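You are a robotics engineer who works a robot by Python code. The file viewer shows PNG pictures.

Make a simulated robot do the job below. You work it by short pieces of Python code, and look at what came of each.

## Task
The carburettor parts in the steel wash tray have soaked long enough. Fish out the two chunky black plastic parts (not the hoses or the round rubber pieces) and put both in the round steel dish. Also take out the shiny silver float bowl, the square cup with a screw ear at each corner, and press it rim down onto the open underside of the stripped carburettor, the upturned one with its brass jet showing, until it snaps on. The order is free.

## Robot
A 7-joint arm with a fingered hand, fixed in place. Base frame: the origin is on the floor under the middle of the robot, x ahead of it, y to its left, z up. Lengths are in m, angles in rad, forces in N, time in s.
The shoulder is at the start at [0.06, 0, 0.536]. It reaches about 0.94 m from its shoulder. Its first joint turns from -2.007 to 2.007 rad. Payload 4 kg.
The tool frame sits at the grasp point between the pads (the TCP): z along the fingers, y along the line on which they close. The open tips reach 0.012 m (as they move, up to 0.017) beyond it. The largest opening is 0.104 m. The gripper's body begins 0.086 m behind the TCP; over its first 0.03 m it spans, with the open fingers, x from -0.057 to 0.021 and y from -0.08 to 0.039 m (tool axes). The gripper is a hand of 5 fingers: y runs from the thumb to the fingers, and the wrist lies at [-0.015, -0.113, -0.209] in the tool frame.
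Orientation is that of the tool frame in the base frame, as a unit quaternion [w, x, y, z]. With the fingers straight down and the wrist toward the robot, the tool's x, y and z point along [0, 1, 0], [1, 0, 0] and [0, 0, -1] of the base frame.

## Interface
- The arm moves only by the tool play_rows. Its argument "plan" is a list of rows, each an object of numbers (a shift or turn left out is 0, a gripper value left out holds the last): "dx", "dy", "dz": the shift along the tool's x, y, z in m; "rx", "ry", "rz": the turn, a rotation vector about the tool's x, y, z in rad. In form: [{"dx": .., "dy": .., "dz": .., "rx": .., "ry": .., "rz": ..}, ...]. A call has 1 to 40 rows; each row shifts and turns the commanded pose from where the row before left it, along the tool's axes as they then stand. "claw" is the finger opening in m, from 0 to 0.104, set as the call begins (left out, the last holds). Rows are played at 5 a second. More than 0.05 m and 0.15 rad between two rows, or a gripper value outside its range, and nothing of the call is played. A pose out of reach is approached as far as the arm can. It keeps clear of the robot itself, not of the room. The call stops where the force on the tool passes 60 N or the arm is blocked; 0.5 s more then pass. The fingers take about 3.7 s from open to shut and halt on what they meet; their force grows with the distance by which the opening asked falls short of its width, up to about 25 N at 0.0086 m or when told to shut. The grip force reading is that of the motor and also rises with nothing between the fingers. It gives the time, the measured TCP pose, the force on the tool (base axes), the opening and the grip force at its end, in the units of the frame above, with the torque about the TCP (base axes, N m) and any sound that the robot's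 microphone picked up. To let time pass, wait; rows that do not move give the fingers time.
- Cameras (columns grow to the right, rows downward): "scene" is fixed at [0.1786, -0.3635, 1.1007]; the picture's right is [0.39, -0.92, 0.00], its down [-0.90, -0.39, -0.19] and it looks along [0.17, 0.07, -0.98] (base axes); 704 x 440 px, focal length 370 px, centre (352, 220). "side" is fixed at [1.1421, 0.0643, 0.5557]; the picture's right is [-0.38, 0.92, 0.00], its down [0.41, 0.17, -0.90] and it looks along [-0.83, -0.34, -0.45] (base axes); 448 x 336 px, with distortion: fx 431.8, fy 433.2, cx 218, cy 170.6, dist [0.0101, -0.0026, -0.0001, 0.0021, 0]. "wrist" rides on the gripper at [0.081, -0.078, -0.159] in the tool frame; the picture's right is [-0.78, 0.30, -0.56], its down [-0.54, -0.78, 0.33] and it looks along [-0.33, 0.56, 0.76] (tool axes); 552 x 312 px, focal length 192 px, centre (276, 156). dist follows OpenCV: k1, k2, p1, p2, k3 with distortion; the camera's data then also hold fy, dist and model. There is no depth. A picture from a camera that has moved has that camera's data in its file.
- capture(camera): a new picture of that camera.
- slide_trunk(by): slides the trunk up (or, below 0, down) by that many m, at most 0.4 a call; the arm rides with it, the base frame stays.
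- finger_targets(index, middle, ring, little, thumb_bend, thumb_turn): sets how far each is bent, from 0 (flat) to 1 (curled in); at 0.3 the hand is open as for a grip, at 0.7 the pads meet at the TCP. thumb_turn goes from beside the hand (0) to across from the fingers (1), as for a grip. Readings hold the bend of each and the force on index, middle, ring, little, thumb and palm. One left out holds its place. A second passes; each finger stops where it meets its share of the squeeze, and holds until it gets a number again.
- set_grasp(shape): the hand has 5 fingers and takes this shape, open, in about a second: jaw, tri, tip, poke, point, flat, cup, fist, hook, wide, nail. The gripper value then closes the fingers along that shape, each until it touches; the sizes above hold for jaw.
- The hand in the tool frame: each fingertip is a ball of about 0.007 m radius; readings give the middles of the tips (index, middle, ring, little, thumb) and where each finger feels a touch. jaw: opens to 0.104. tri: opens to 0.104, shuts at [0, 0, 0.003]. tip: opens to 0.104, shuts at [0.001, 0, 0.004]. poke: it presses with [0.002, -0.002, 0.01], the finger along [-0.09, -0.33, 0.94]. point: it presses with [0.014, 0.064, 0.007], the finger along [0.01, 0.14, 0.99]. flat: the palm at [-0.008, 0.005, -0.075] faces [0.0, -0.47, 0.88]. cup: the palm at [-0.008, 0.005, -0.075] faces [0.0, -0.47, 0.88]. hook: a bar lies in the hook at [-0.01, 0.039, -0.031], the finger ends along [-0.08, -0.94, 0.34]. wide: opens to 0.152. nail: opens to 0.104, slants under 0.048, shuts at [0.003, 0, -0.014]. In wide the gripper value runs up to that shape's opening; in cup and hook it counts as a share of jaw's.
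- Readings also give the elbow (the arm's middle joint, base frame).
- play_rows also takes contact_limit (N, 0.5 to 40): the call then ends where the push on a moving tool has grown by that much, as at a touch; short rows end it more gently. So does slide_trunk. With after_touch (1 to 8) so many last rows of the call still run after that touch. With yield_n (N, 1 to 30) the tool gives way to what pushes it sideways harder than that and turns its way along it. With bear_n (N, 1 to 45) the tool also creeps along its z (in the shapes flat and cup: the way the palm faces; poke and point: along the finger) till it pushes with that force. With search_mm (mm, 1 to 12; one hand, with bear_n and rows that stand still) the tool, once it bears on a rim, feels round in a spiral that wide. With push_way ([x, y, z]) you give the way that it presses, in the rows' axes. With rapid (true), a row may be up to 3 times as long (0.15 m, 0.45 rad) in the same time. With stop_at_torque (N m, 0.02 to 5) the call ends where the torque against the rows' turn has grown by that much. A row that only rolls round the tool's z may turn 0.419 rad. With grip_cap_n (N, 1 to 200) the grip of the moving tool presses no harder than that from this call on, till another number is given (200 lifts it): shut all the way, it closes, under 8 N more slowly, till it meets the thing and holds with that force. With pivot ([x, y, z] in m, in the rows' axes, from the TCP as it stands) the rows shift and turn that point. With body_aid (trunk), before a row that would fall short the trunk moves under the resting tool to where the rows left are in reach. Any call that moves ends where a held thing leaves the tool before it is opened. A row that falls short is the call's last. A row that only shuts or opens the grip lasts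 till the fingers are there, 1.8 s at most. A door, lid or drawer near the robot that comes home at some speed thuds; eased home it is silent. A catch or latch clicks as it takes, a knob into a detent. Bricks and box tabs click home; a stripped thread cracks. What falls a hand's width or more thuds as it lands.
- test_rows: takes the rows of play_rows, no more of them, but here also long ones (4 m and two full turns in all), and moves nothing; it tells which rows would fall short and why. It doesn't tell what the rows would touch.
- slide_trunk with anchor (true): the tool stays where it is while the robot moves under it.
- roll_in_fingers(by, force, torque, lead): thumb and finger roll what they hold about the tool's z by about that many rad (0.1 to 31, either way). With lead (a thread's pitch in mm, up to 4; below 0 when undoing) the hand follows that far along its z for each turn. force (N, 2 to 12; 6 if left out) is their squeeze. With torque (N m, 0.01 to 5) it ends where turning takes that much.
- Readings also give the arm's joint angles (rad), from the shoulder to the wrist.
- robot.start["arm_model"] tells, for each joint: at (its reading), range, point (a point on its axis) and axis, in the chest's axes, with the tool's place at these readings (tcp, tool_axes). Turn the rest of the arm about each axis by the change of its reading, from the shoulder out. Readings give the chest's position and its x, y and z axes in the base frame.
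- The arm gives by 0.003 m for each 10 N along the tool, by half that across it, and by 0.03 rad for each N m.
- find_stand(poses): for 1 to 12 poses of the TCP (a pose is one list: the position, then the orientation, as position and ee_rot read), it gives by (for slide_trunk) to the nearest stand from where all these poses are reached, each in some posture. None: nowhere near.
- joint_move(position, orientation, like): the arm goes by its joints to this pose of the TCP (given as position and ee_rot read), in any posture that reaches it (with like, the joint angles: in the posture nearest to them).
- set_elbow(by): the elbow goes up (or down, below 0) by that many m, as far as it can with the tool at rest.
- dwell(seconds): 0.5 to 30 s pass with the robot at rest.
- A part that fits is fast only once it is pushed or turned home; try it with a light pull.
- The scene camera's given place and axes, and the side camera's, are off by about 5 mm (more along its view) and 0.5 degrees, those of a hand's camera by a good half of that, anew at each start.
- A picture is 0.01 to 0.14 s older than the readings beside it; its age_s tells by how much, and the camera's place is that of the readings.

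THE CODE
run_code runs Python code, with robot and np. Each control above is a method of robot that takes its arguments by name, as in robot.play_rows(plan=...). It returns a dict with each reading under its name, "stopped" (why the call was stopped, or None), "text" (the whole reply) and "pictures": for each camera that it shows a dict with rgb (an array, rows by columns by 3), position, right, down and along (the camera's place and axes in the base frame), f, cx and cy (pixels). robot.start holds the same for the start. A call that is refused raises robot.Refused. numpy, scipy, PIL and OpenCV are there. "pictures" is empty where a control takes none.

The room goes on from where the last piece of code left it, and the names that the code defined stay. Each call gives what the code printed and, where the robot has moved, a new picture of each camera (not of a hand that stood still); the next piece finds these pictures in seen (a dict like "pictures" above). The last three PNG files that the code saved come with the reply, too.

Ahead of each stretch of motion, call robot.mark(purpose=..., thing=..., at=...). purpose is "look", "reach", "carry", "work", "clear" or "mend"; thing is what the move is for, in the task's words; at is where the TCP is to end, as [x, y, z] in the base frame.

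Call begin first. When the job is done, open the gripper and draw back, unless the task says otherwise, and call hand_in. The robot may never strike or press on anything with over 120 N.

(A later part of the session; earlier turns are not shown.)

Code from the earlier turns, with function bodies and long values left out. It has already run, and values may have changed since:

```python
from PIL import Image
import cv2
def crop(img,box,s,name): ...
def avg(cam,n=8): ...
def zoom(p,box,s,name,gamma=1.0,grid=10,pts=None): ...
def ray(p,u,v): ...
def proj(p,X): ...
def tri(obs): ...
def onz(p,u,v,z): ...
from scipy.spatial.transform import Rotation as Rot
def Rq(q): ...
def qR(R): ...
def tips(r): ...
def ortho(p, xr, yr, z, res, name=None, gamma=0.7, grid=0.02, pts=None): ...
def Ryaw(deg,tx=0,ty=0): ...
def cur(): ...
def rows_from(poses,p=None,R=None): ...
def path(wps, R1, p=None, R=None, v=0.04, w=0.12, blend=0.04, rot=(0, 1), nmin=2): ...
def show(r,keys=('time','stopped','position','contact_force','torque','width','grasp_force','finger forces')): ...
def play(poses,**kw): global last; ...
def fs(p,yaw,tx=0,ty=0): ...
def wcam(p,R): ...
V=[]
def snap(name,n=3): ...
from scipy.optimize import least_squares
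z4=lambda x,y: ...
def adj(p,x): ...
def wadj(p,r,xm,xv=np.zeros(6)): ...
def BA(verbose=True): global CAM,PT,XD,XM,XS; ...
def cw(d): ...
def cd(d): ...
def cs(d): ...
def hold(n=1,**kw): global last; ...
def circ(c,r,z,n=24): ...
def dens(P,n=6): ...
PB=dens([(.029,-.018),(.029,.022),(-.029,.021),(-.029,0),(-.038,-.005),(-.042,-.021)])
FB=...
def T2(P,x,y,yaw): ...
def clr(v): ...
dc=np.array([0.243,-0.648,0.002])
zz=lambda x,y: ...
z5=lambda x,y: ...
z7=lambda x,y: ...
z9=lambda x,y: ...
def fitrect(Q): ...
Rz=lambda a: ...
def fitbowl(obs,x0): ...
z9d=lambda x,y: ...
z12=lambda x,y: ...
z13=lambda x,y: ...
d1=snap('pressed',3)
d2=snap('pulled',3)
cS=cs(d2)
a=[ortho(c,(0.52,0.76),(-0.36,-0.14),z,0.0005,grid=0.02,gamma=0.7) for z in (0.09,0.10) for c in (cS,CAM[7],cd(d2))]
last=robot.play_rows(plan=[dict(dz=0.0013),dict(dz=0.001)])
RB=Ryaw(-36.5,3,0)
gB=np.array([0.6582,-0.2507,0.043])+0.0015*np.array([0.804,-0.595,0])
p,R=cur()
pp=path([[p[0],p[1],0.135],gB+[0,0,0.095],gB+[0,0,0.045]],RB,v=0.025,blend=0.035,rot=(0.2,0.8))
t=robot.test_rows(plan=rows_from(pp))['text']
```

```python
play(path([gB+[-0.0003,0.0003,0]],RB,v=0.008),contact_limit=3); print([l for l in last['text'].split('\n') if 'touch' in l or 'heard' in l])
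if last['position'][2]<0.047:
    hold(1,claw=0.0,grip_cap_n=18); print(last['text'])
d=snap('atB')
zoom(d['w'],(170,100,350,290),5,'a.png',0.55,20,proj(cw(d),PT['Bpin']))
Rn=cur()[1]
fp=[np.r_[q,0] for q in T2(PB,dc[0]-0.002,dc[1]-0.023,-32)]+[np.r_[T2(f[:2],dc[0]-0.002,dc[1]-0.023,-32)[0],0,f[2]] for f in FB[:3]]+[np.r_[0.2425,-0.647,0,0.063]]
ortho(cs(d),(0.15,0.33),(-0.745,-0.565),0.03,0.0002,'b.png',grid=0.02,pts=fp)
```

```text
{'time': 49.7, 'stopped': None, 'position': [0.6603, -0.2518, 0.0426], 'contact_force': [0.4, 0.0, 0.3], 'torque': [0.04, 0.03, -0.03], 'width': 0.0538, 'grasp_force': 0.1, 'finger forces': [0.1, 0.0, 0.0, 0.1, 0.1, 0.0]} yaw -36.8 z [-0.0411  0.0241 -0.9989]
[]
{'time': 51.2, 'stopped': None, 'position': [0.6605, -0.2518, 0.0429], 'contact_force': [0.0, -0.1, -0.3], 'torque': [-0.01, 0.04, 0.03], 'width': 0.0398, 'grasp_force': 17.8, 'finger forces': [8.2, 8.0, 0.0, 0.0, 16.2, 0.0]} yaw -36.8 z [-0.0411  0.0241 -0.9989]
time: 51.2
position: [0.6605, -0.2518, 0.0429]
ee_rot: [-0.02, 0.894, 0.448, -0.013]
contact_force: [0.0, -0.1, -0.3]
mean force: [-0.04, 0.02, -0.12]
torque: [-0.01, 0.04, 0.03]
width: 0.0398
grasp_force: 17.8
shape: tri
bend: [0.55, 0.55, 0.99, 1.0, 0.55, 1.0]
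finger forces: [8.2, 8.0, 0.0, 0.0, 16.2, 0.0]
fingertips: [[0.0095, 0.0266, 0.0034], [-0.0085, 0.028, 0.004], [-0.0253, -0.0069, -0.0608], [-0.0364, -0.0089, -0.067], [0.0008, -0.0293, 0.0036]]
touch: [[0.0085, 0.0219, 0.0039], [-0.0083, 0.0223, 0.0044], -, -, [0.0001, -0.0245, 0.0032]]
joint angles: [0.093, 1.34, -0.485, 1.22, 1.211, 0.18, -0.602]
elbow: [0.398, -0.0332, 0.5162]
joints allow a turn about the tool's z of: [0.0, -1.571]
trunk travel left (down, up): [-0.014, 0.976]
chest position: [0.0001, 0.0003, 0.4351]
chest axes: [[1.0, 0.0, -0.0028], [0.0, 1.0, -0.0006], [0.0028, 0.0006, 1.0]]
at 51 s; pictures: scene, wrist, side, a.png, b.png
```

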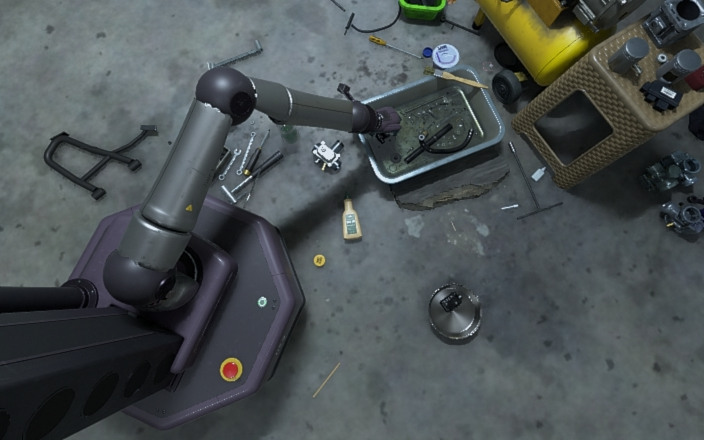

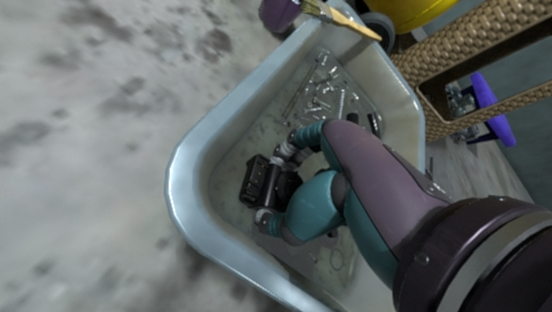

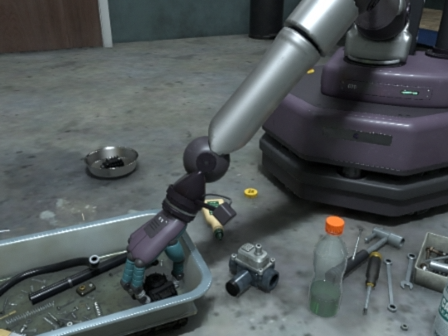

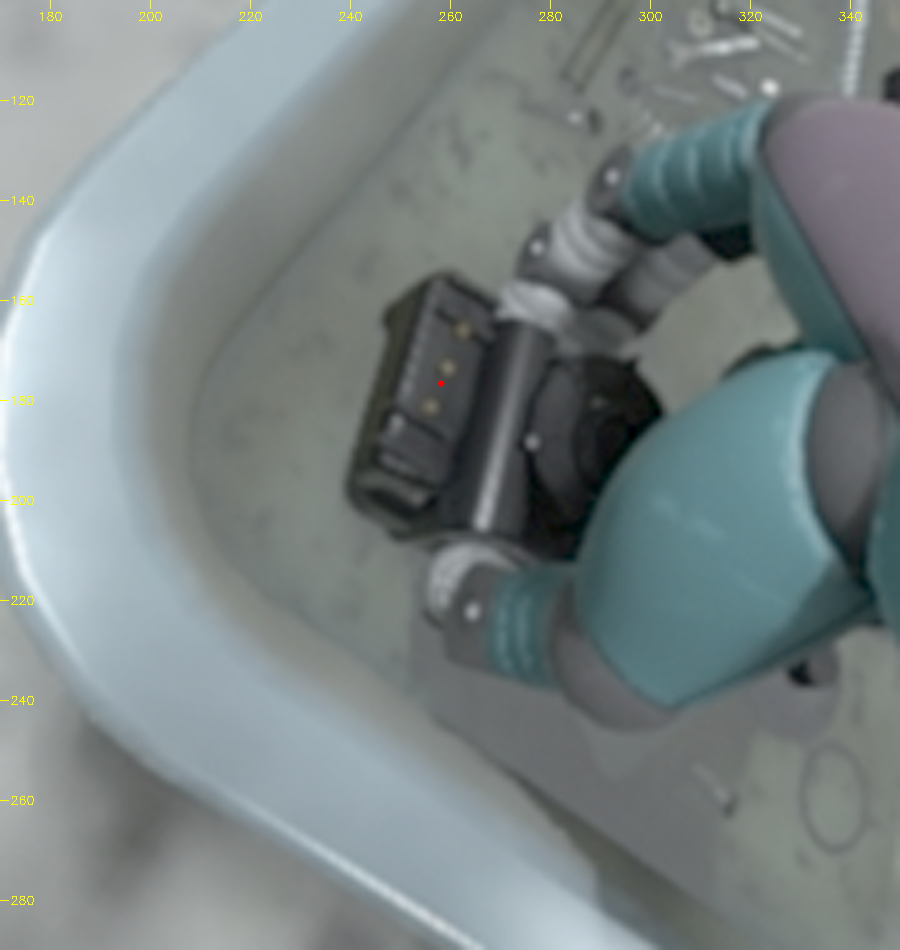

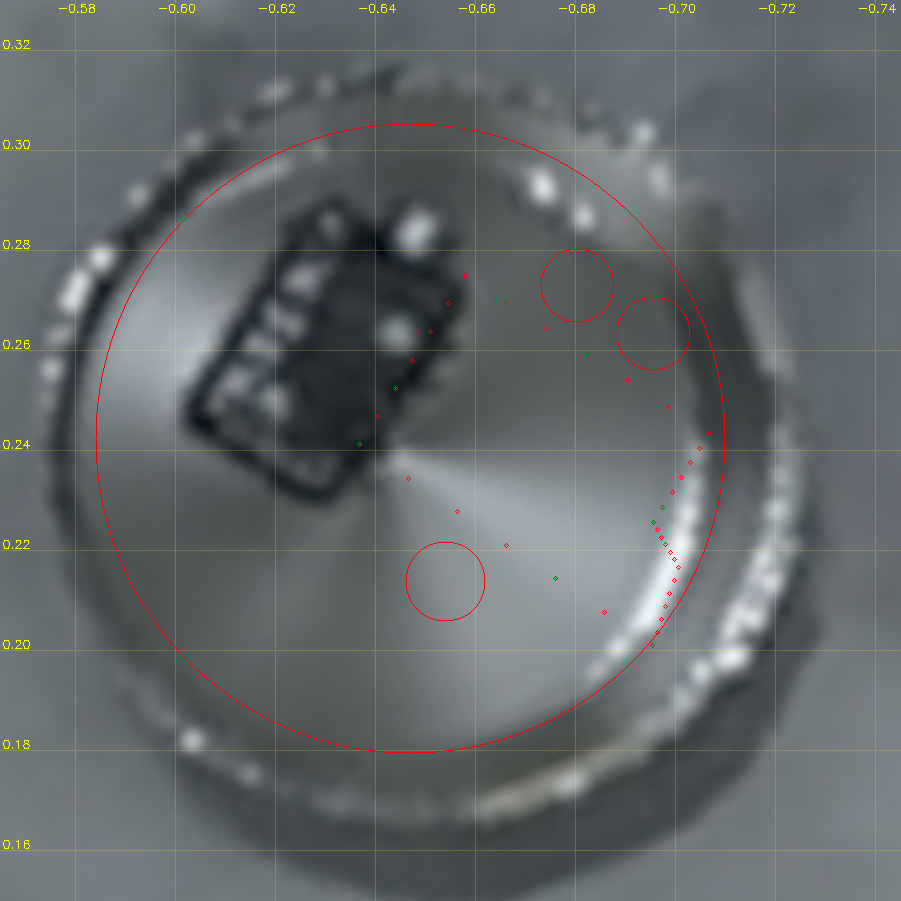

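```python
dcx=np.array([0.2425,-0.647])
PA=dens([(-.019,-.020),(.031,-.017),(.039,-.006),(.039,.006),(.031,.015),(.02,.018),(-.019,.018)])
Aw=T2(PA,0.256-dcx[0],-0.6275-dcx[1],-121.7); Ac=(Aw*1000).astype(np.float32)
sdA=lambda q:-cv2.pointPolygonTest(Ac,(float(q[0]*1000),float(q[1]*1000)),True)/1000
p,R=cur(); c=cw(d); Rf=Ryaw(-36.8)
for n,uv,z in [('conn near low',(347,492),0.035),('conn far low',(385,320),0.030),('conn far top',(440,273),0.05),('pin',(449,367),0.057),('near corner low',(395,538),0.028)]: print(n,Rf.T@(onz(c,*z5(*uv),z)-p))
PB=dens([(.030,-.019),(.030,.019),(.02,.022),(-.028,.022),(-.028,-.024),(.02,-.024)]); PN=np.array([(-.037,-.021),(-.037,-.009)])
FB=[(0.009,.031,.0075,.066),(-.009,.031,.0075,.066),(0,-.033,.008,.067),(0.009,.039,.009,.0705),(-.009,.039,.009,.0705),(0,-.038,.009,.0705)]
def clB(v,full=False):
    B=T2(PB,*v);N=T2(PN,*v)
    c=[.063-np.linalg.norm(B,axis=1).max(),.066-np.linalg.norm(N,axis=1).max(),min(sdA(q) for q in np.vstack([B,N,T2(PB*0.5,*v)[::3]]))]
    for f in FB:
        q=T2(f[:2],*v)[0]; c+= [f[3]-f[2]-np.linalg.norm(q),sdA(q)-f[2]]
    return np.array(c) if full else min(c)
from scipy.optimize import minimize
for yaw in range(-170,30,10):
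    s=min((minimize(lambda v:-clB([v[0],v[1],yaw]),x0,method='Nelder-Mead',options=dict(xatol=1e-4,fatol=1e-5)) for x0 in ([-0.014,-0.023],[-0.002,-0.03],[-0.025,-0.015])),key=lambda s:s.fun)
    print(yaw,s.x,round(-s.fun,4))
```

```text
conn near low [ 0.0247 -0.0217  0.0079]
conn far low [0.0314 0.0143 0.0129]
conn far top [ 0.0313  0.0191 -0.0071]
pin [ 0.0245  0.     -0.0141]
near corner low [ 0.0096 -0.023   0.0149]
-170 [-0.0181 -0.0205] -0.0043
-160 [-0.0126 -0.025 ] -0.0042
-150 [ 0.0029 -0.0321] -0.0046
-140 [-0.0021 -0.033 ] -0.0086
-130 [-0.0192 -0.0249] -0.0097
-120 [-0.0285 -0.0018] -0.0024
-110 [-0.0256 -0.0081] -0.0016
-100 [-0.0225 -0.0129] -0.0012
-90 [-0.024  -0.0145] -0.0013
-80 [-0.0231 -0.0176] -0.0014
-70 [-0.0196 -0.0213] -0.0012
-60 [-0.0203 -0.0213] -0.0009
-50 [-0.0163 -0.0236] -0.0001
-40 [-0.0115 -0.0253] 0.0008
-30 [-0.0067 -0.0264] 0.0013
-20 [-0.0024 -0.029 ] -0.0004
-10 [-0.0091 -0.0256] -0.0027
0 [-0.0143 -0.0225] -0.0032
10 [-0.0008 -0.0287] -0.0045
20 [-0.0209 -0.0254] -0.0069
at 51 s; pictures: none, as the robot has not moved
```

```python
RB2=Ryaw(-33,3,0); dB=np.array([dcx[0]-0.008,dcx[1]-0.0262,0.033]); print(clB([-0.008,-0.0262,-33],True))
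robot.mark(purpose='carry',thing='second black plastic part to the round steel dish',at=dB.tolist())
p,R=cur()
pp=path([p+[0.003,-0.003,0.105],dB+[0,0,0.105],dB+[0,0,0.038]],RB2,v=0.035,blend=0.055,rot=(0.15,0.85))
t=robot.test_rows(plan=rows_from(pp+[(dB,RB2)]))['text']; print(len(pp),t)
if t.startswith('every'):
    play(pp); d=snap('overDish2'); print(last['joint angles'])
    zoom(d['w'],(180,90,350,260),6,'a.png',0.55,20,proj(cw(d),np.vstack([circ(dcx,0.0725,0.042),circ(dcx,0.063,0.016)])))
    zoom(d['d'],(60,90,180,190),8,'b.png',0.6,10,proj(cd(d),tips(last)))
```

```text
[0.0011 0.0013 0.0018 0.0162 0.02   0.0062 0.0372 0.0224 0.0245 0.0118
 0.0214 0.0031 0.038  0.0213 0.025 ]
24 every row is in reach
fingertips at the last pose, as now bent (base frame): [[0.262, -0.681, 0.025], [0.253, -0.695, 0.025], [0.217, -0.692, 0.091], [0.211, -0.702, 0.097], [0.21, -0.658, 0.029]]
{'time': 57.5, 'stopped': None, 'position': [0.2338, -0.6739, 0.0686], 'contact_force': [0.2, 0.2, -0.5], 'torque': [-0.01, 0.0, 0.0], 'width': 0.0393, 'grasp_force': 18.1, 'finger forces': [9.2, 7.7, 0.0, 0.0, 17.0, 0.0]} yaw -32.9 z [-0.0442  0.0351 -0.9984]
[1.304, 1.464, -0.396, 0.726, 1.185, 0.827, -1.484]
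at 58 s; pictures: scene, wrist, side, a.png, b.png
```

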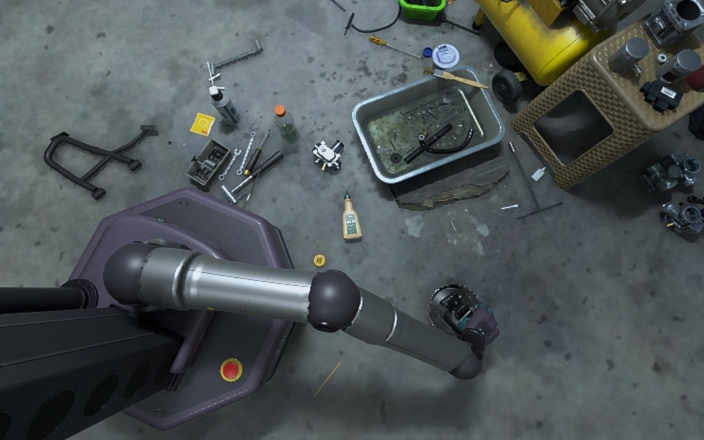

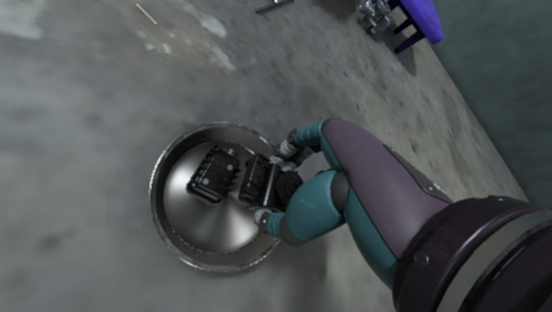

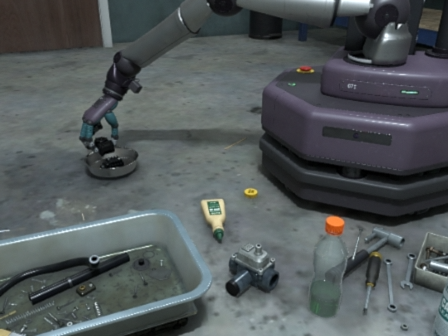

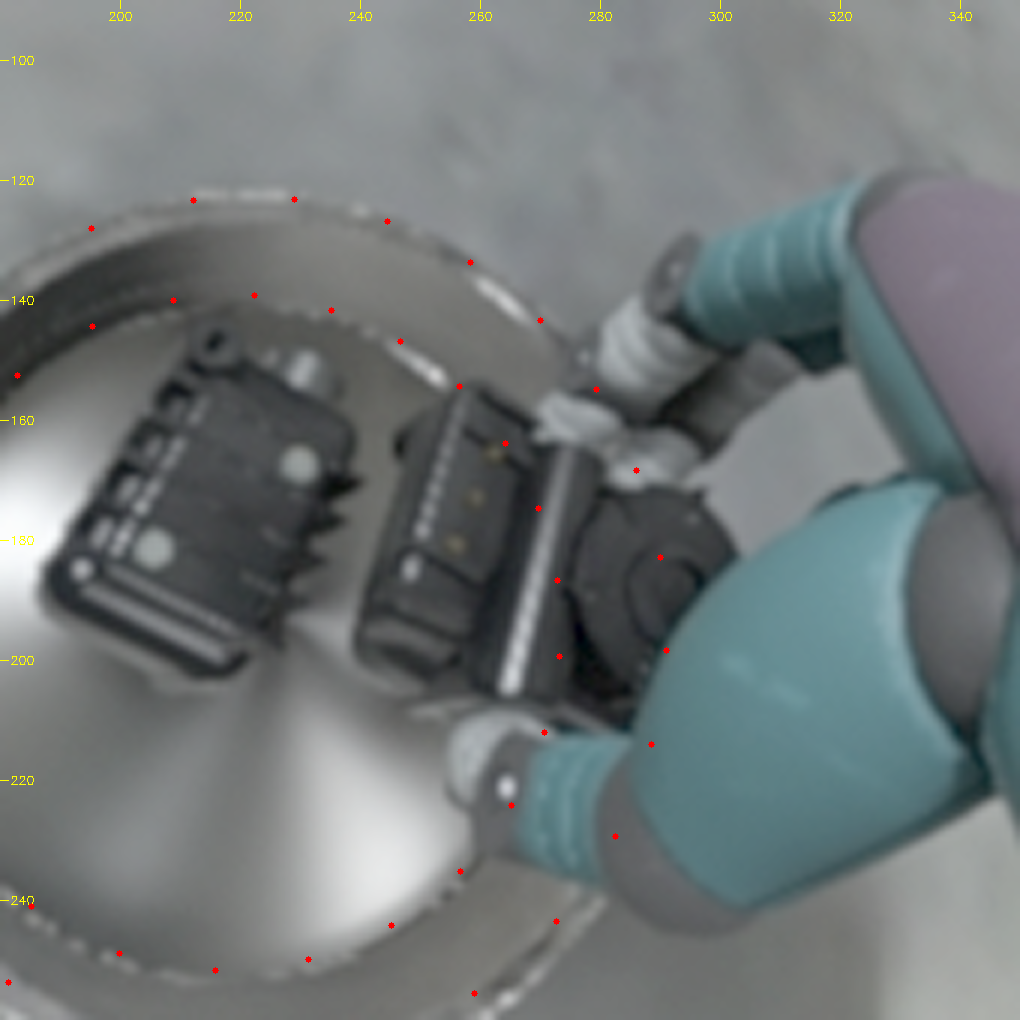

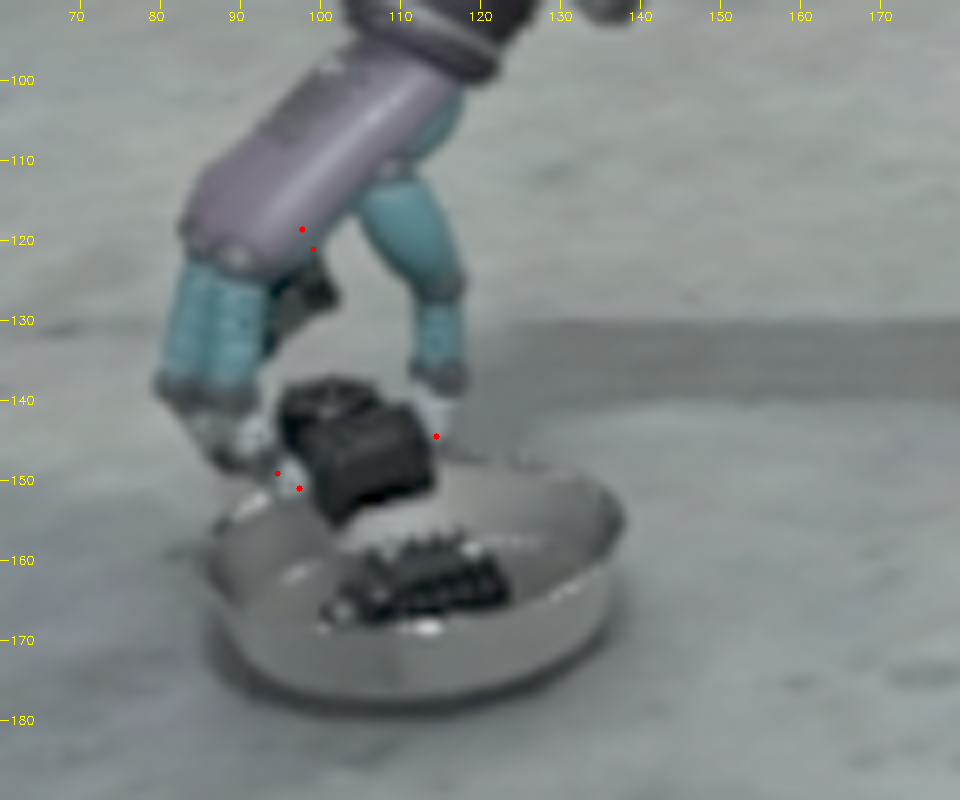

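```python
p,R=cur(); c=cw(d); Rf=Ryaw(-32.9); z6=lambda x,y:(180+x/6,90+y/6)
for uv in [(358,482),(345,520),(332,560),(308,603),(285,650)]: print(Rf.T@(onz(c,*z6(*uv),0.043)-p))
print('dish centre',onz(c,*z6(275,618),0.016),Rf.T@(onz(c,*z6(275,618),0.016)-p))
z8=lambda x,y:(60+x/8,90+y/8)
for n,a,b in [('near low',(356,660),(434,486)),('far low',(396,442),(341,526))]:
    X,e=tri([(c,*z6(*a)),(cd(d),*z8(*b))]); print(n,Rf.T@(X-p),e)
print('A screws',onz(c,*z6(153,550),0.046),onz(c,*z6(299,466),0.046))
```

```text
[0.0312 0.0111 0.0256]
[0.0302 0.0037 0.0256]
[ 0.029  -0.0038  0.0256]
[ 0.0293 -0.0124  0.0256]
[ 0.0292 -0.0212  0.0256]
dish centre [ 0.24   -0.6459  0.016 ] [ 0.0269 -0.01    0.0526]
near low [ 0.021  -0.0195  0.0117] [0.0014, 0.0014]
far low [0.0301 0.0182 0.0145] [0.0018, 0.0018]
A screws [ 0.2493 -0.617   0.046 ] [ 0.2625 -0.6419  0.046 ]
at 58 s; pictures: none, as the robot has not moved
```

```python
tgt=np.r_[(p+Rf@[-0.0005,-0.0005,0])[:2],0.029]
play(path([tgt],R,v=0.006),contact_limit=3); print(last['text'])
d=snap('inDish2')
zoom(d['w'],(180,90,350,260),6,'a.png',0.55,20)
zoom(d['s'],(420,275,500,350),12,'b.png',0.6,10)
```

```text
{'time': 59.7, 'stopped': "stopped in row 8: the force on the tool changed by as much as was asked; the commanded pose now lies on the row's line, as far along as the tool got", 'position': [0.2332, -0.6727, 0.0418], 'contact_force': [0.4, 0.6, 0.1], 'torque': [0.03, -0.02, -0.01], 'width': 0.0393, 'grasp_force': 18.2, 'finger forces': [9.6, 8.8, 0.1, 0.0, 17.8, 0.0]} yaw -32.9 z [-0.0434  0.0378 -0.9983]
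time: 59.7
position: [0.2332, -0.6727, 0.0418]
ee_rot: [-0.027, 0.878, 0.478, -0.01]
contact_force: [0.4, 0.6, 0.1]
torque: [0.03, -0.02, -0.01]
width: 0.0393
grasp_force: 18.2
shape: tri
bend: [0.55, 0.55, 1.0, 1.0, 0.55, 1.0]
finger forces: [9.6, 8.8, 0.1, 0.0, 17.8, 0.0]
fingertips: [[0.008, 0.027, 0.0037], [-0.0085, 0.028, 0.004], [-0.025, -0.0044, -0.067], [-0.0365, -0.0055, -0.0707], [0.0002, -0.029, 0.0028]]
touch: [[0.0083, 0.0236, 0.0038], [-0.0084, 0.0221, 0.0038], -, -, [0.0003, -0.0238, 0.0026]]
joint angles: [1.319, 1.529, -0.377, 0.674, 1.183, 0.805, -1.489]
elbow: [0.1509, -0.3401, 0.4484]
joints allow a turn about the tool's z of: [2.094, -0.349]
trunk travel left (down, up): [-0.014, 0.976]
chest position: [0.0007, -0.0009, 0.4341]
chest axes: [[1.0, 0.0001, -0.0011], [-0.0001, 1.0, 0.0011], [0.0011, -0.0011, 1.0]]
stopped in row 8: the force on the tool changed by as much as was asked; the commanded pose now lies on the row's line, as far along as the tool got
at 60 s; pictures: scene, wrist, side, a.png, b.png
```

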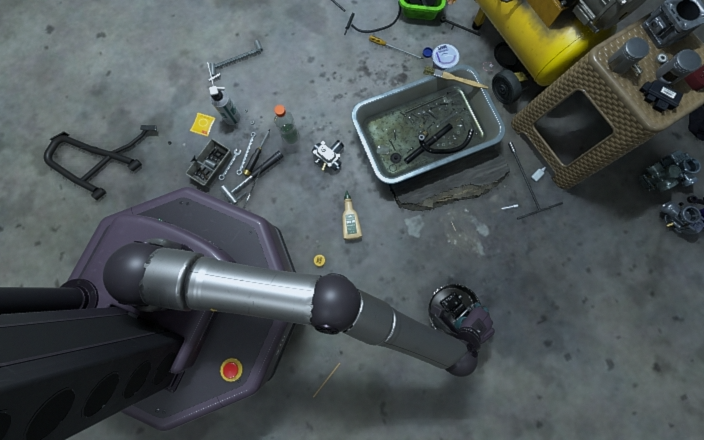

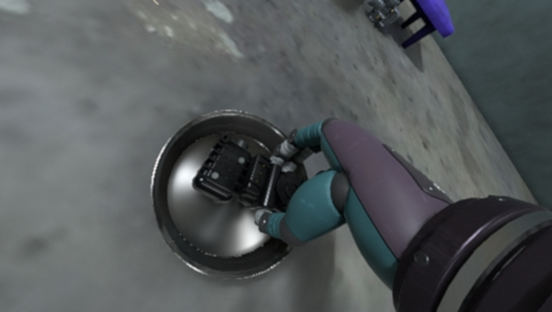

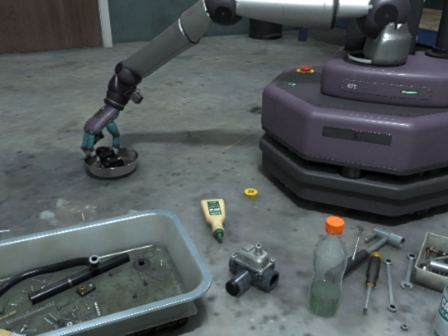

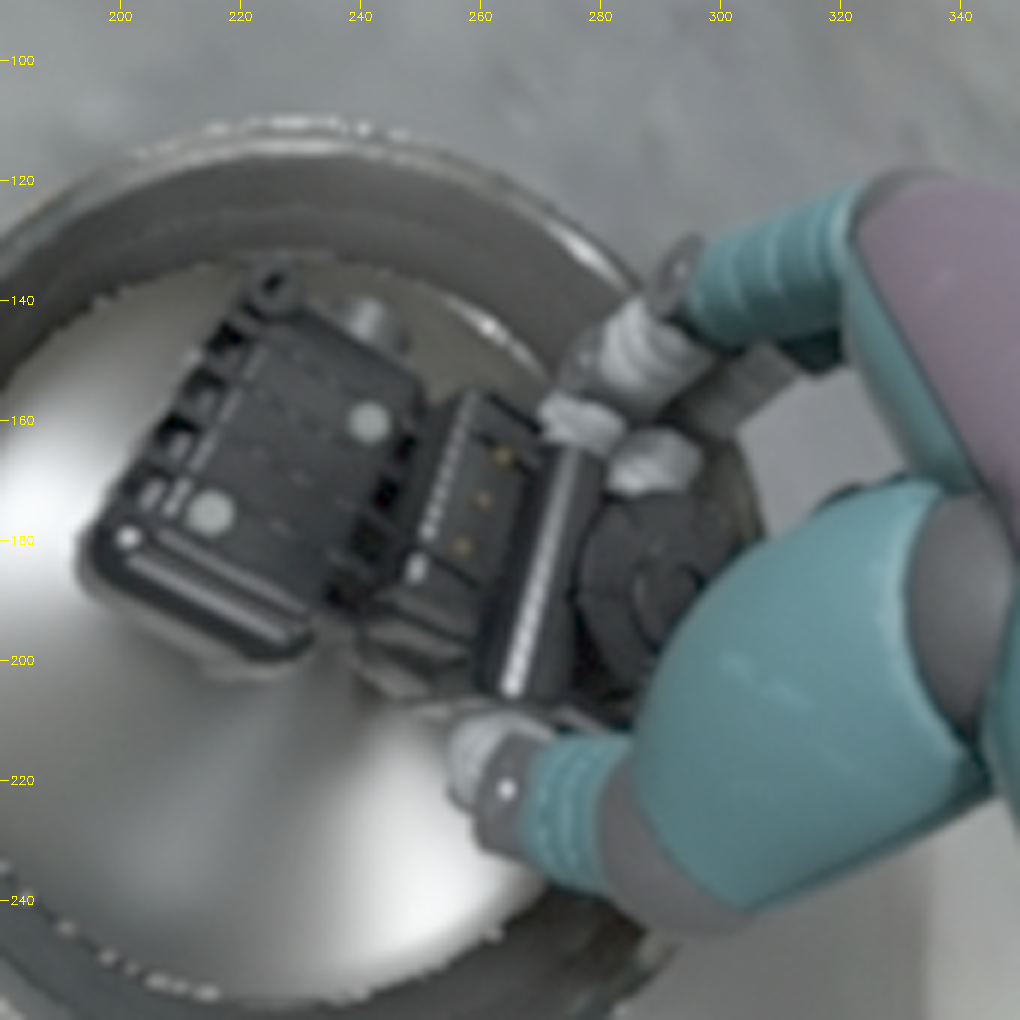

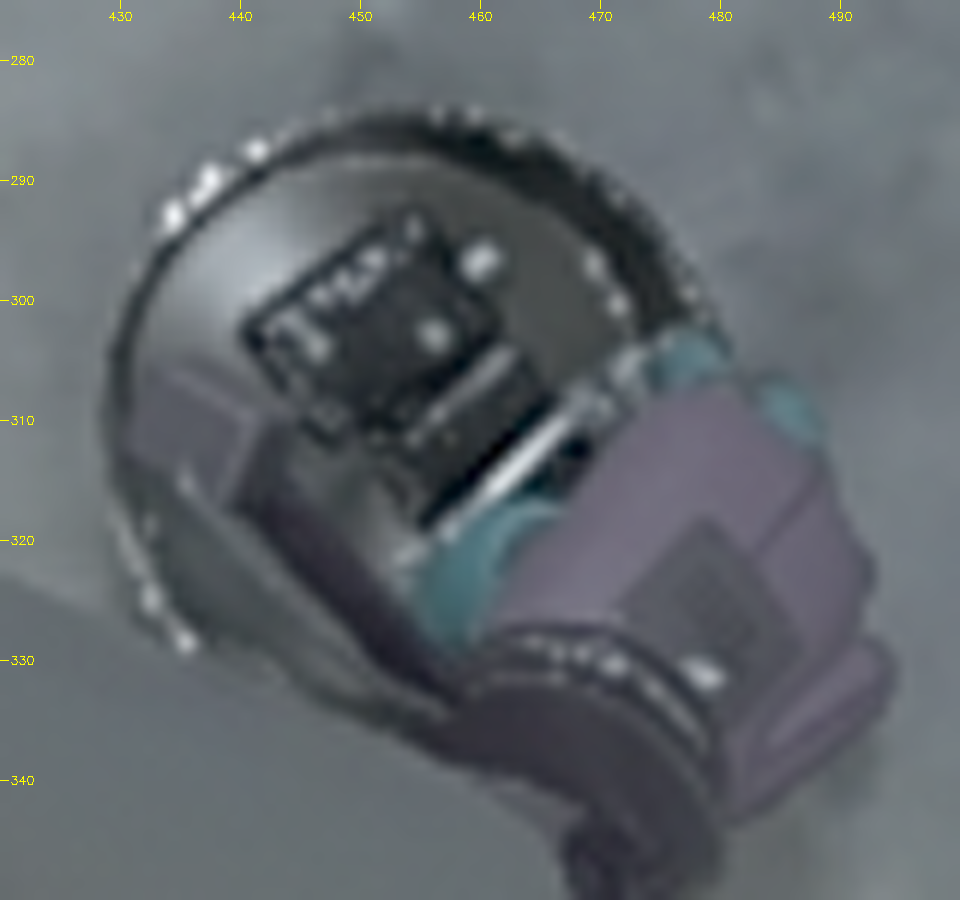

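```python
p,R=cur(); c=cw(d)
print('A screws',onz(c,*z6(211,514),0.046),onz(c,*z6(369,423),0.046))
dp=V[-2]
a=[]
for v in (dp,d):
    zoom(v['w'],(225,140,315,225),8,'t.png',0.45,10); a.append(np.array(Image.open('t.png')))
Image.fromarray(np.hstack(a)).save('a.png')
a=[]
Bw=np.c_[T2(np.vstack([PB[::6],PN]),p[0],p[1],-32.9),[p[2]-0.017]*6+[p[2]]*2]
for v in (dp,d):
    zoom(v['d'],(72,122,148,186),10,'t.png',0.5,10,proj(cd(v),Bw) if v is d else None); a.append(np.array(Image.open('t.png')))
Image.fromarray(np.hstack(a)).save('b.png')
edge=[z6(*q) for q in [(0,392),(100,300),(300,262),(490,328),(490,935),(350,995),(210,994),(100,955),(5,875)]]
Q=np.array([onz(c,*e,0.016)[:2] for e in edge]); s=least_squares(lambda v:np.linalg.norm(Q-v[:2],axis=1)-v[2],[.24,-.65,.06]); print(s.x,s.fun)
print(np.linalg.norm(Bw[:,:2]-s.x[:2],axis=1), np.linalg.norm(tips(last)[:,:2]-s.x[:2],axis=1))
import os; os.remove('t.png')
ortho(c,(0.16,0.325),(-0.735,-0.57),0.042,0.0002,'c.png',grid=0.02,gamma=0.5,pts=list(Bw)+[np.r_[s.x[:2],0,0.0705],np.r_[s.x[:2],0,0.063]]+[np.r_[q,0.007] for q in tips(last)[[0,1,4]]]);
```

```text
A screws [ 0.2489 -0.6169  0.046 ] [ 0.2621 -0.6417  0.046 ]
[ 0.2398 -0.6461  0.0621] [ 0.      0.0006 -0.001   0.0004  0.0004 -0.0003 -0.0004  0.      0.0002]
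[0.0109 0.0282 0.0315 0.0622 0.056  0.0162 0.0641 0.0629] [0.0399 0.0502 0.0522 0.0635 0.0327]
at 60 s; pictures: a.png, b.png, c.png
```

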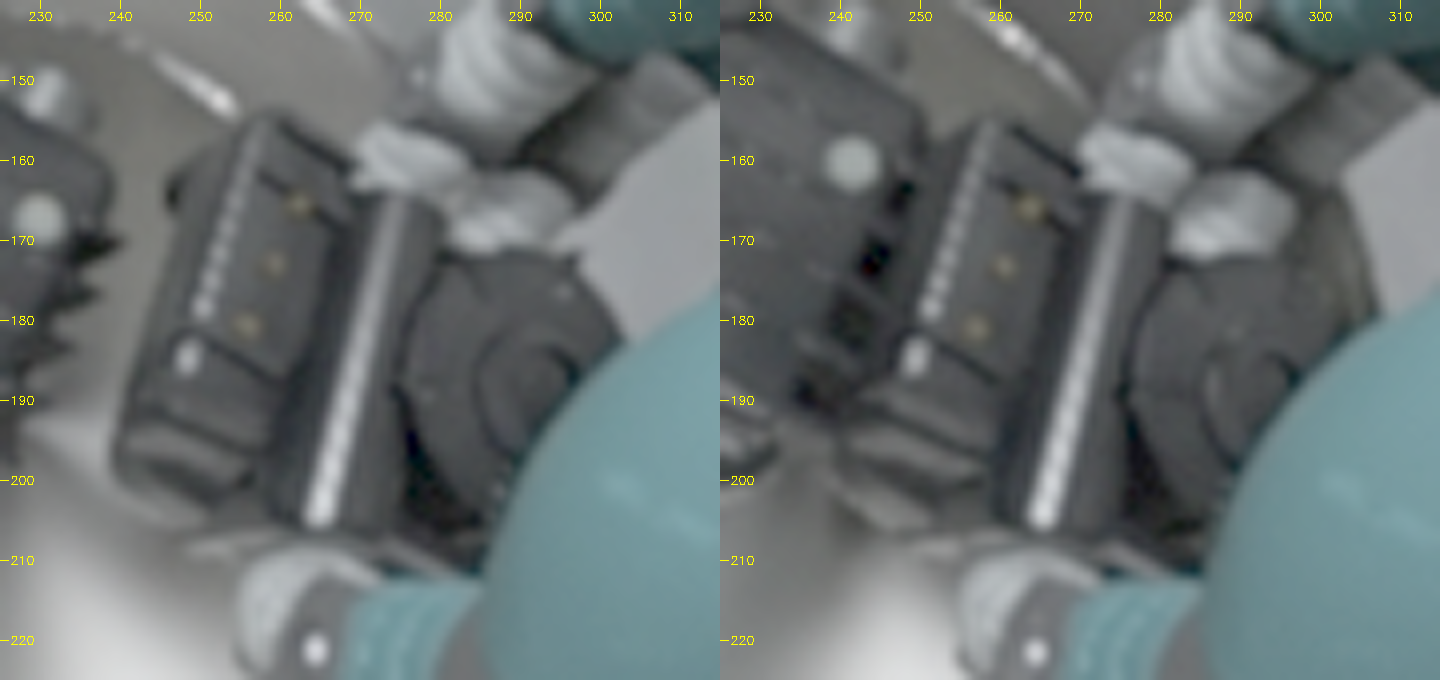

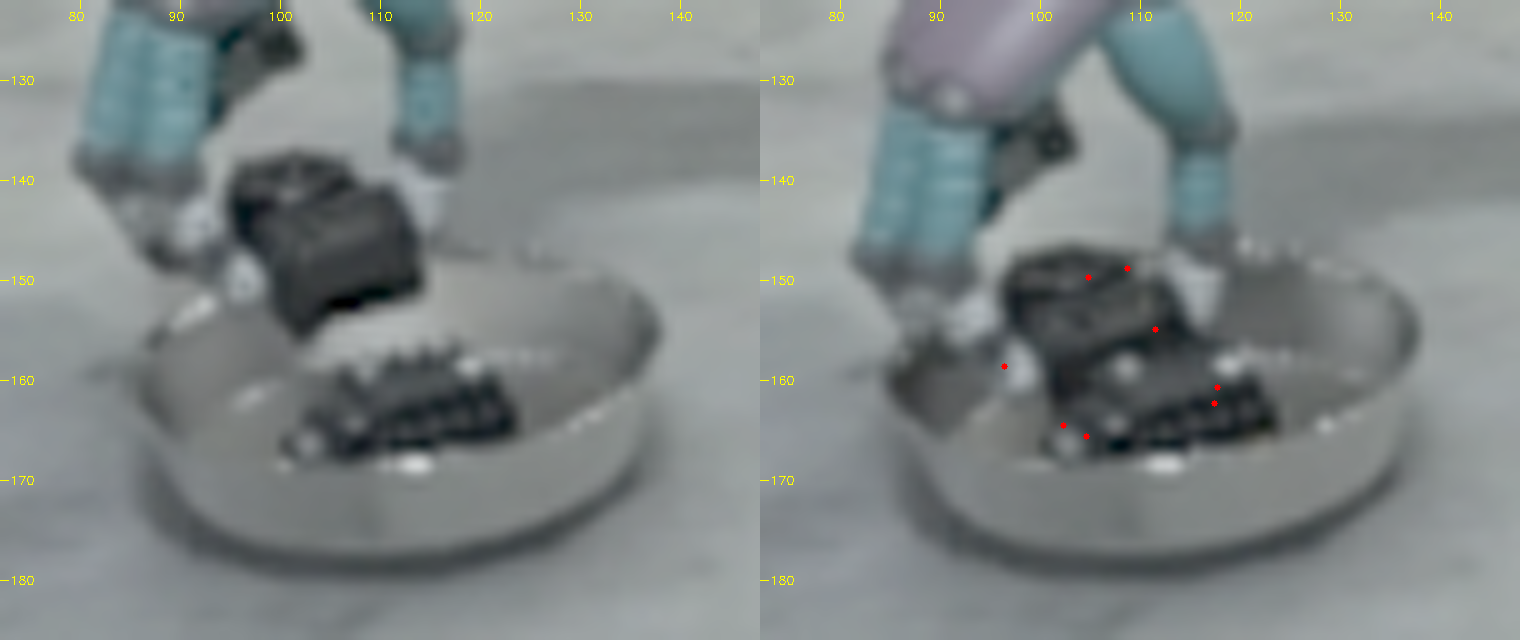

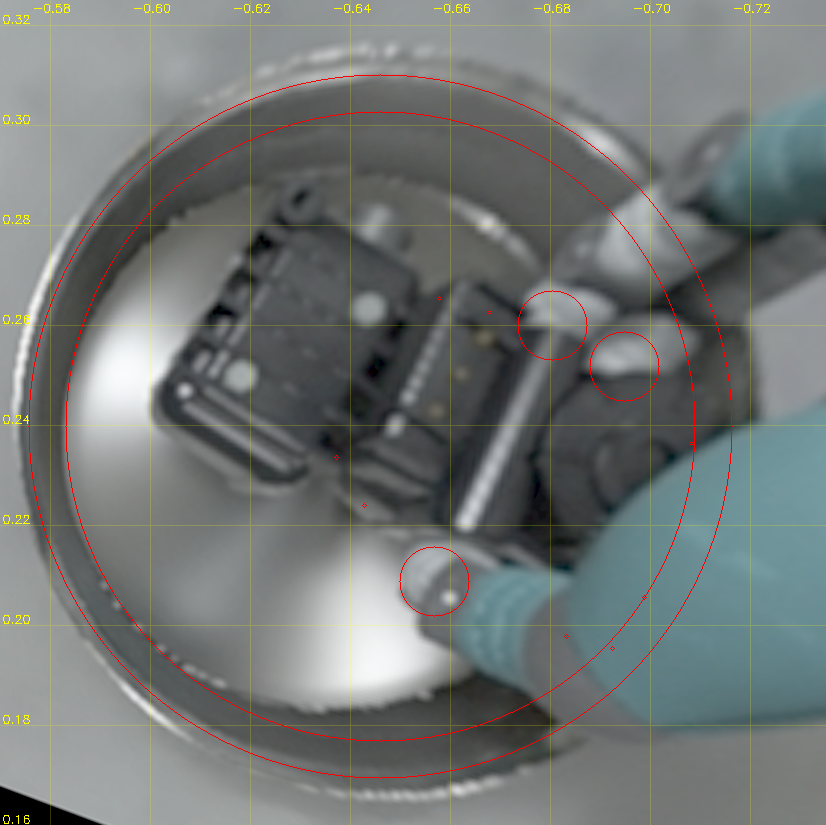

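```python
p,R=cur(); u=Rf@np.array([0.99,-0.15,0])
robot.mark(purpose='carry',thing='second black plastic part down into the round steel dish',at=(p+u*0.002-[0,0,0.009]).tolist())
play([(p+u*a+[0,0,z],R) for a,z in [(0.0025,0.0007),(0.005,0.0007),(0.005,0.0007),(0.0025,0),(0.002,-0.003),(0.002,-0.006),(0.002,-0.008),(0.002,-0.010),(0.002,-0.012)]],contact_limit=3); print(last['text'])
d=snap('inDish3')
zoom(d['w'],(180,90,350,260),6,'a.png',0.55,20)
zoom(d['d'],(72,122,148,186),10,'b.png',0.5,10)
```

```text
{'time': 61.8, 'stopped': "stopped in row 8: the force on the tool changed by as much as was asked; the commanded pose now lies on the row's line, as far along as the tool got", 'position': [0.2341, -0.6717, 0.0384], 'contact_force': [-0.1, 0.1, 0.9], 'torque': [0.04, -0.05, -0.01], 'width': 0.0394, 'grasp_force': 17.9, 'finger forces': [9.8, 8.3, 0.0, 0.1, 18.1, 0.1]} yaw -32.9 z [-0.0424  0.0361 -0.9984]
time: 61.8
position: [0.2341, -0.6717, 0.0384]
ee_rot: [-0.026, 0.878, 0.478, -0.01]
contact_force: [-0.1, 0.1, 0.9]
torque: [0.04, -0.05, -0.01]
width: 0.0394
grasp_force: 17.9
shape: tri
bend: [0.55, 0.55, 1.0, 1.0, 0.55, 1.0]
finger forces: [9.8, 8.3, 0.0, 0.1, 18.1, 0.1]
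fingertips: [[0.008, 0.027, 0.0037], [-0.0085, 0.028, 0.004], [-0.025, -0.0044, -0.067], [-0.0365, -0.0055, -0.0707], [0.0002, -0.029, 0.0028]]
touch: [[0.008, 0.022, 0.0039], [-0.0076, 0.0228, 0.0039], -, -, [-0.0009, -0.024, 0.002]]
joint angles: [1.319, 1.531, -0.372, 0.675, 1.182, 0.801, -1.492]
elbow: [0.1509, -0.3401, 0.4484]
joints allow a turn about the tool's z of: [2.094, -0.349]
trunk travel left (down, up): [-0.014, 0.976]
chest position: [0.0007, -0.0008, 0.4341]
chest axes: [[1.0, 0.0, -0.0011], [0.0, 1.0, 0.001], [0.0011, -0.001, 1.0]]
stopped in row 8: the force on the tool changed by as much as was asked; the commanded pose now lies on the row's line, as far along as the tool got
at 62 s; pictures: scene, wrist, side, a.png, b.png
```

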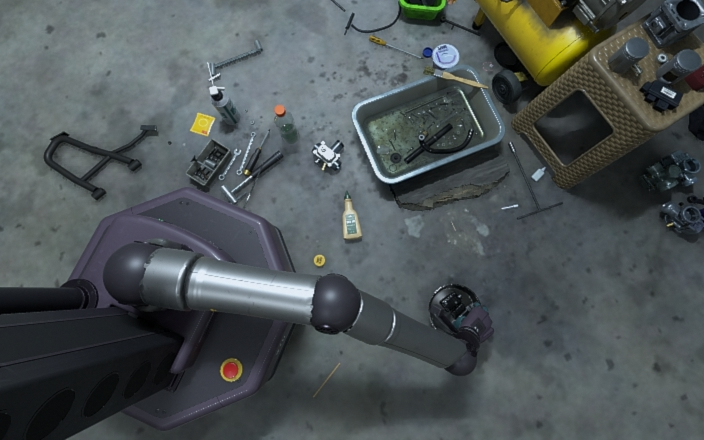

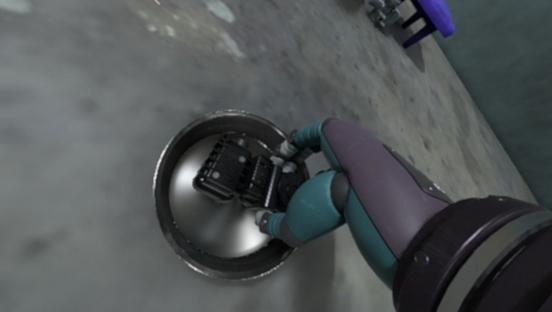

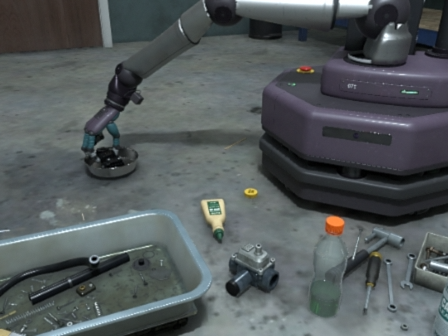

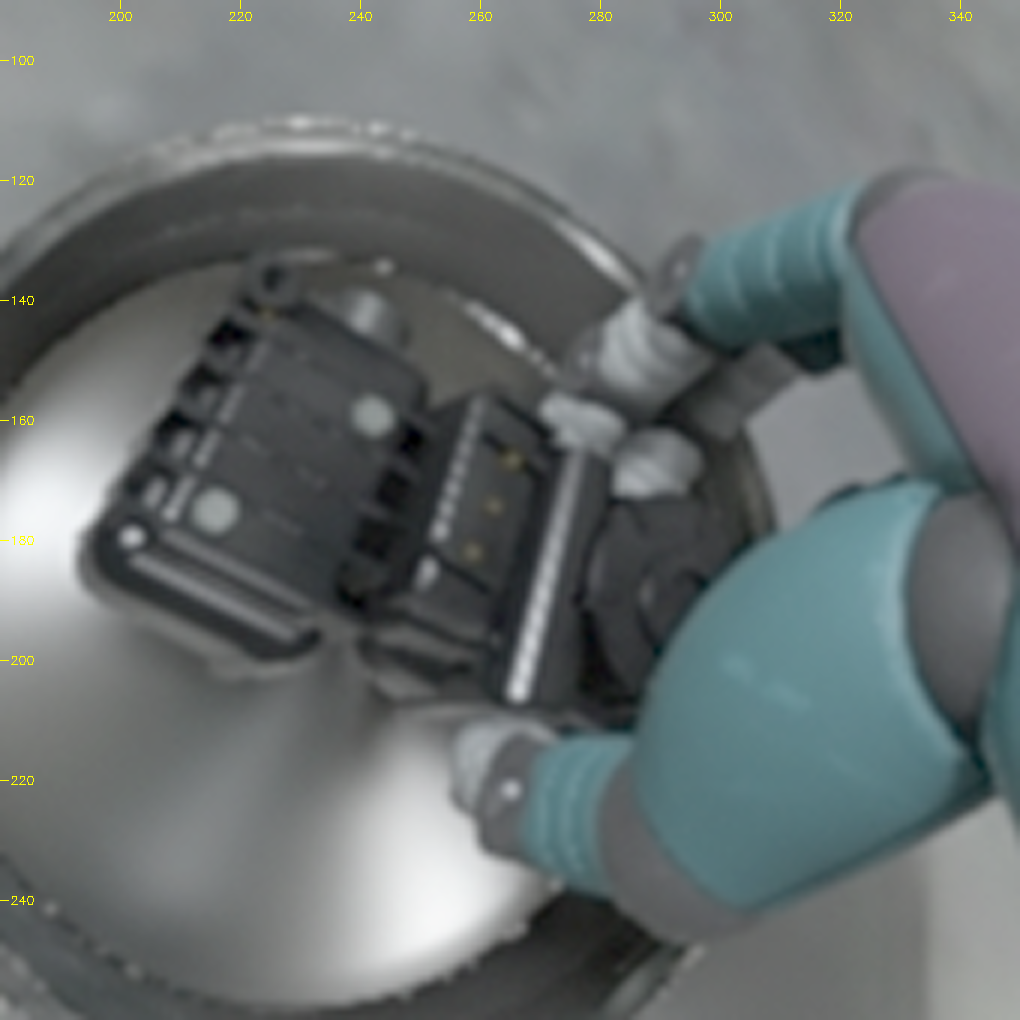

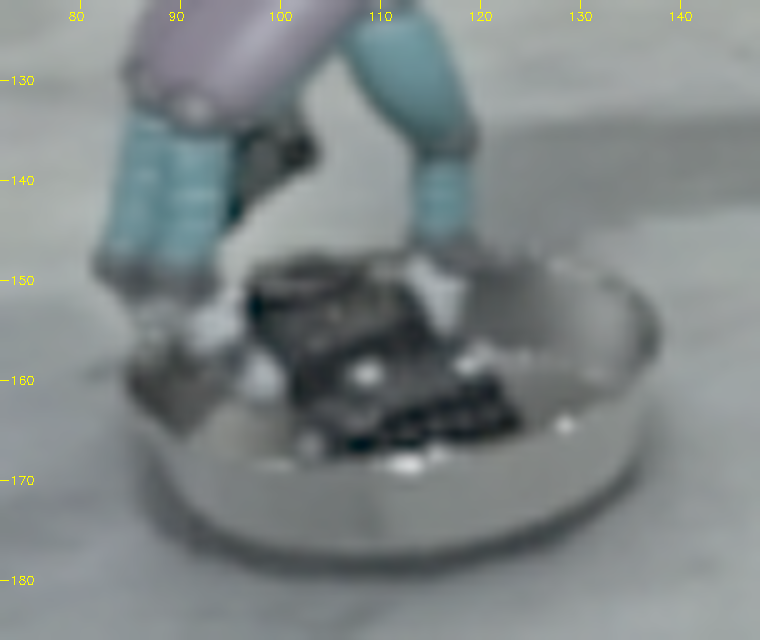

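```python
p,R=cur()
robot.mark(purpose='mend',thing='second black plastic part flat in the round steel dish',at=(p-[0,0,0.005]).tolist())
Ry=lambda a:R@Rot.from_rotvec([0,a,0]).as_matrix()
play([(p+u*a+[0,0,z],Ry(t)) for a,z,t in [(0.003,0.0015,0),(0.007,0.0015,0),(0.009,0.0015,0),(0.009,0.0015,0),(0.005,0.0015,0),(0.001,0.001,-0.03),(0,0,-0.07),(0,-0.002,-0.1),(0,-0.004,-0.1),(0,-0.006,-0.1),(0,-0.008,-0.1)]],contact_limit=3.5); print(last['text'])
d=snap('inDish4')
zoom(d['w'],(180,90,350,260),6,'a.png',0.55,20)
zoom(d['d'],(72,122,148,186),10,'b.png',0.5,10)
zoom(d['s'],(420,275,500,350),12,'c.png',0.6,10)
```

```text
{'time': 64.3, 'stopped': "stopped in row 10: the force on the tool changed by as much as was asked; the commanded pose now lies on the row's line, as far along as the tool got", 'position': [0.2339, -0.6715, 0.038], 'contact_force': [0.4, 1.0, 1.9], 'torque': [0.08, -0.08, -0.02], 'width': 0.0393, 'grasp_force': 18.1, 'finger forces': [10.0, 7.2, 0.1, 0.1, 17.1, 0.0]} yaw -33.1 z [-0.0888 -0.0414 -0.9952]
time: 64.3
position: [0.2339, -0.6715, 0.038]
ee_rot: [-0.003, 0.878, 0.477, -0.049]
contact_force: [0.4, 1.0, 1.9]
torque: [0.08, -0.08, -0.02]
width: 0.0393
grasp_force: 18.1
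shape: tri
bend: [0.55, 0.55, 1.0, 1.0, 0.55, 1.0]
finger forces: [10.0, 7.2, 0.1, 0.1, 17.1, 0.0]
fingertips: [[0.0081, 0.0258, 0.0032], [-0.0078, 0.0263, 0.0043], [-0.025, -0.0044, -0.067], [-0.0365, -0.0055, -0.0707], [0.0002, -0.029, 0.0028]]
touch: [[0.0079, 0.0227, 0.0054], [-0.0084, 0.0223, 0.0048], -, -, [-0.0003, -0.0232, 0.003]]
joint angles: [1.293, 1.478, -0.337, 0.792, 1.211, 0.677, -1.611]
elbow: [0.1545, -0.3324, 0.4636]
joints allow a turn about the tool's z of: [0.698, -0.524]
trunk travel left (down, up): [-0.014, 0.976]
chest position: [0.0007, -0.0008, 0.4341]
chest axes: [[1.0, 0.0, -0.0011], [0.0, 1.0, 0.0009], [0.0011, -0.0009, 1.0]]
stopped in row 10: the force on the tool changed by as much as was asked; the commanded pose now lies on the row's line, as far along as the tool got
at 64 s; pictures: scene, wrist, side, a.png, b.png, c.png
```

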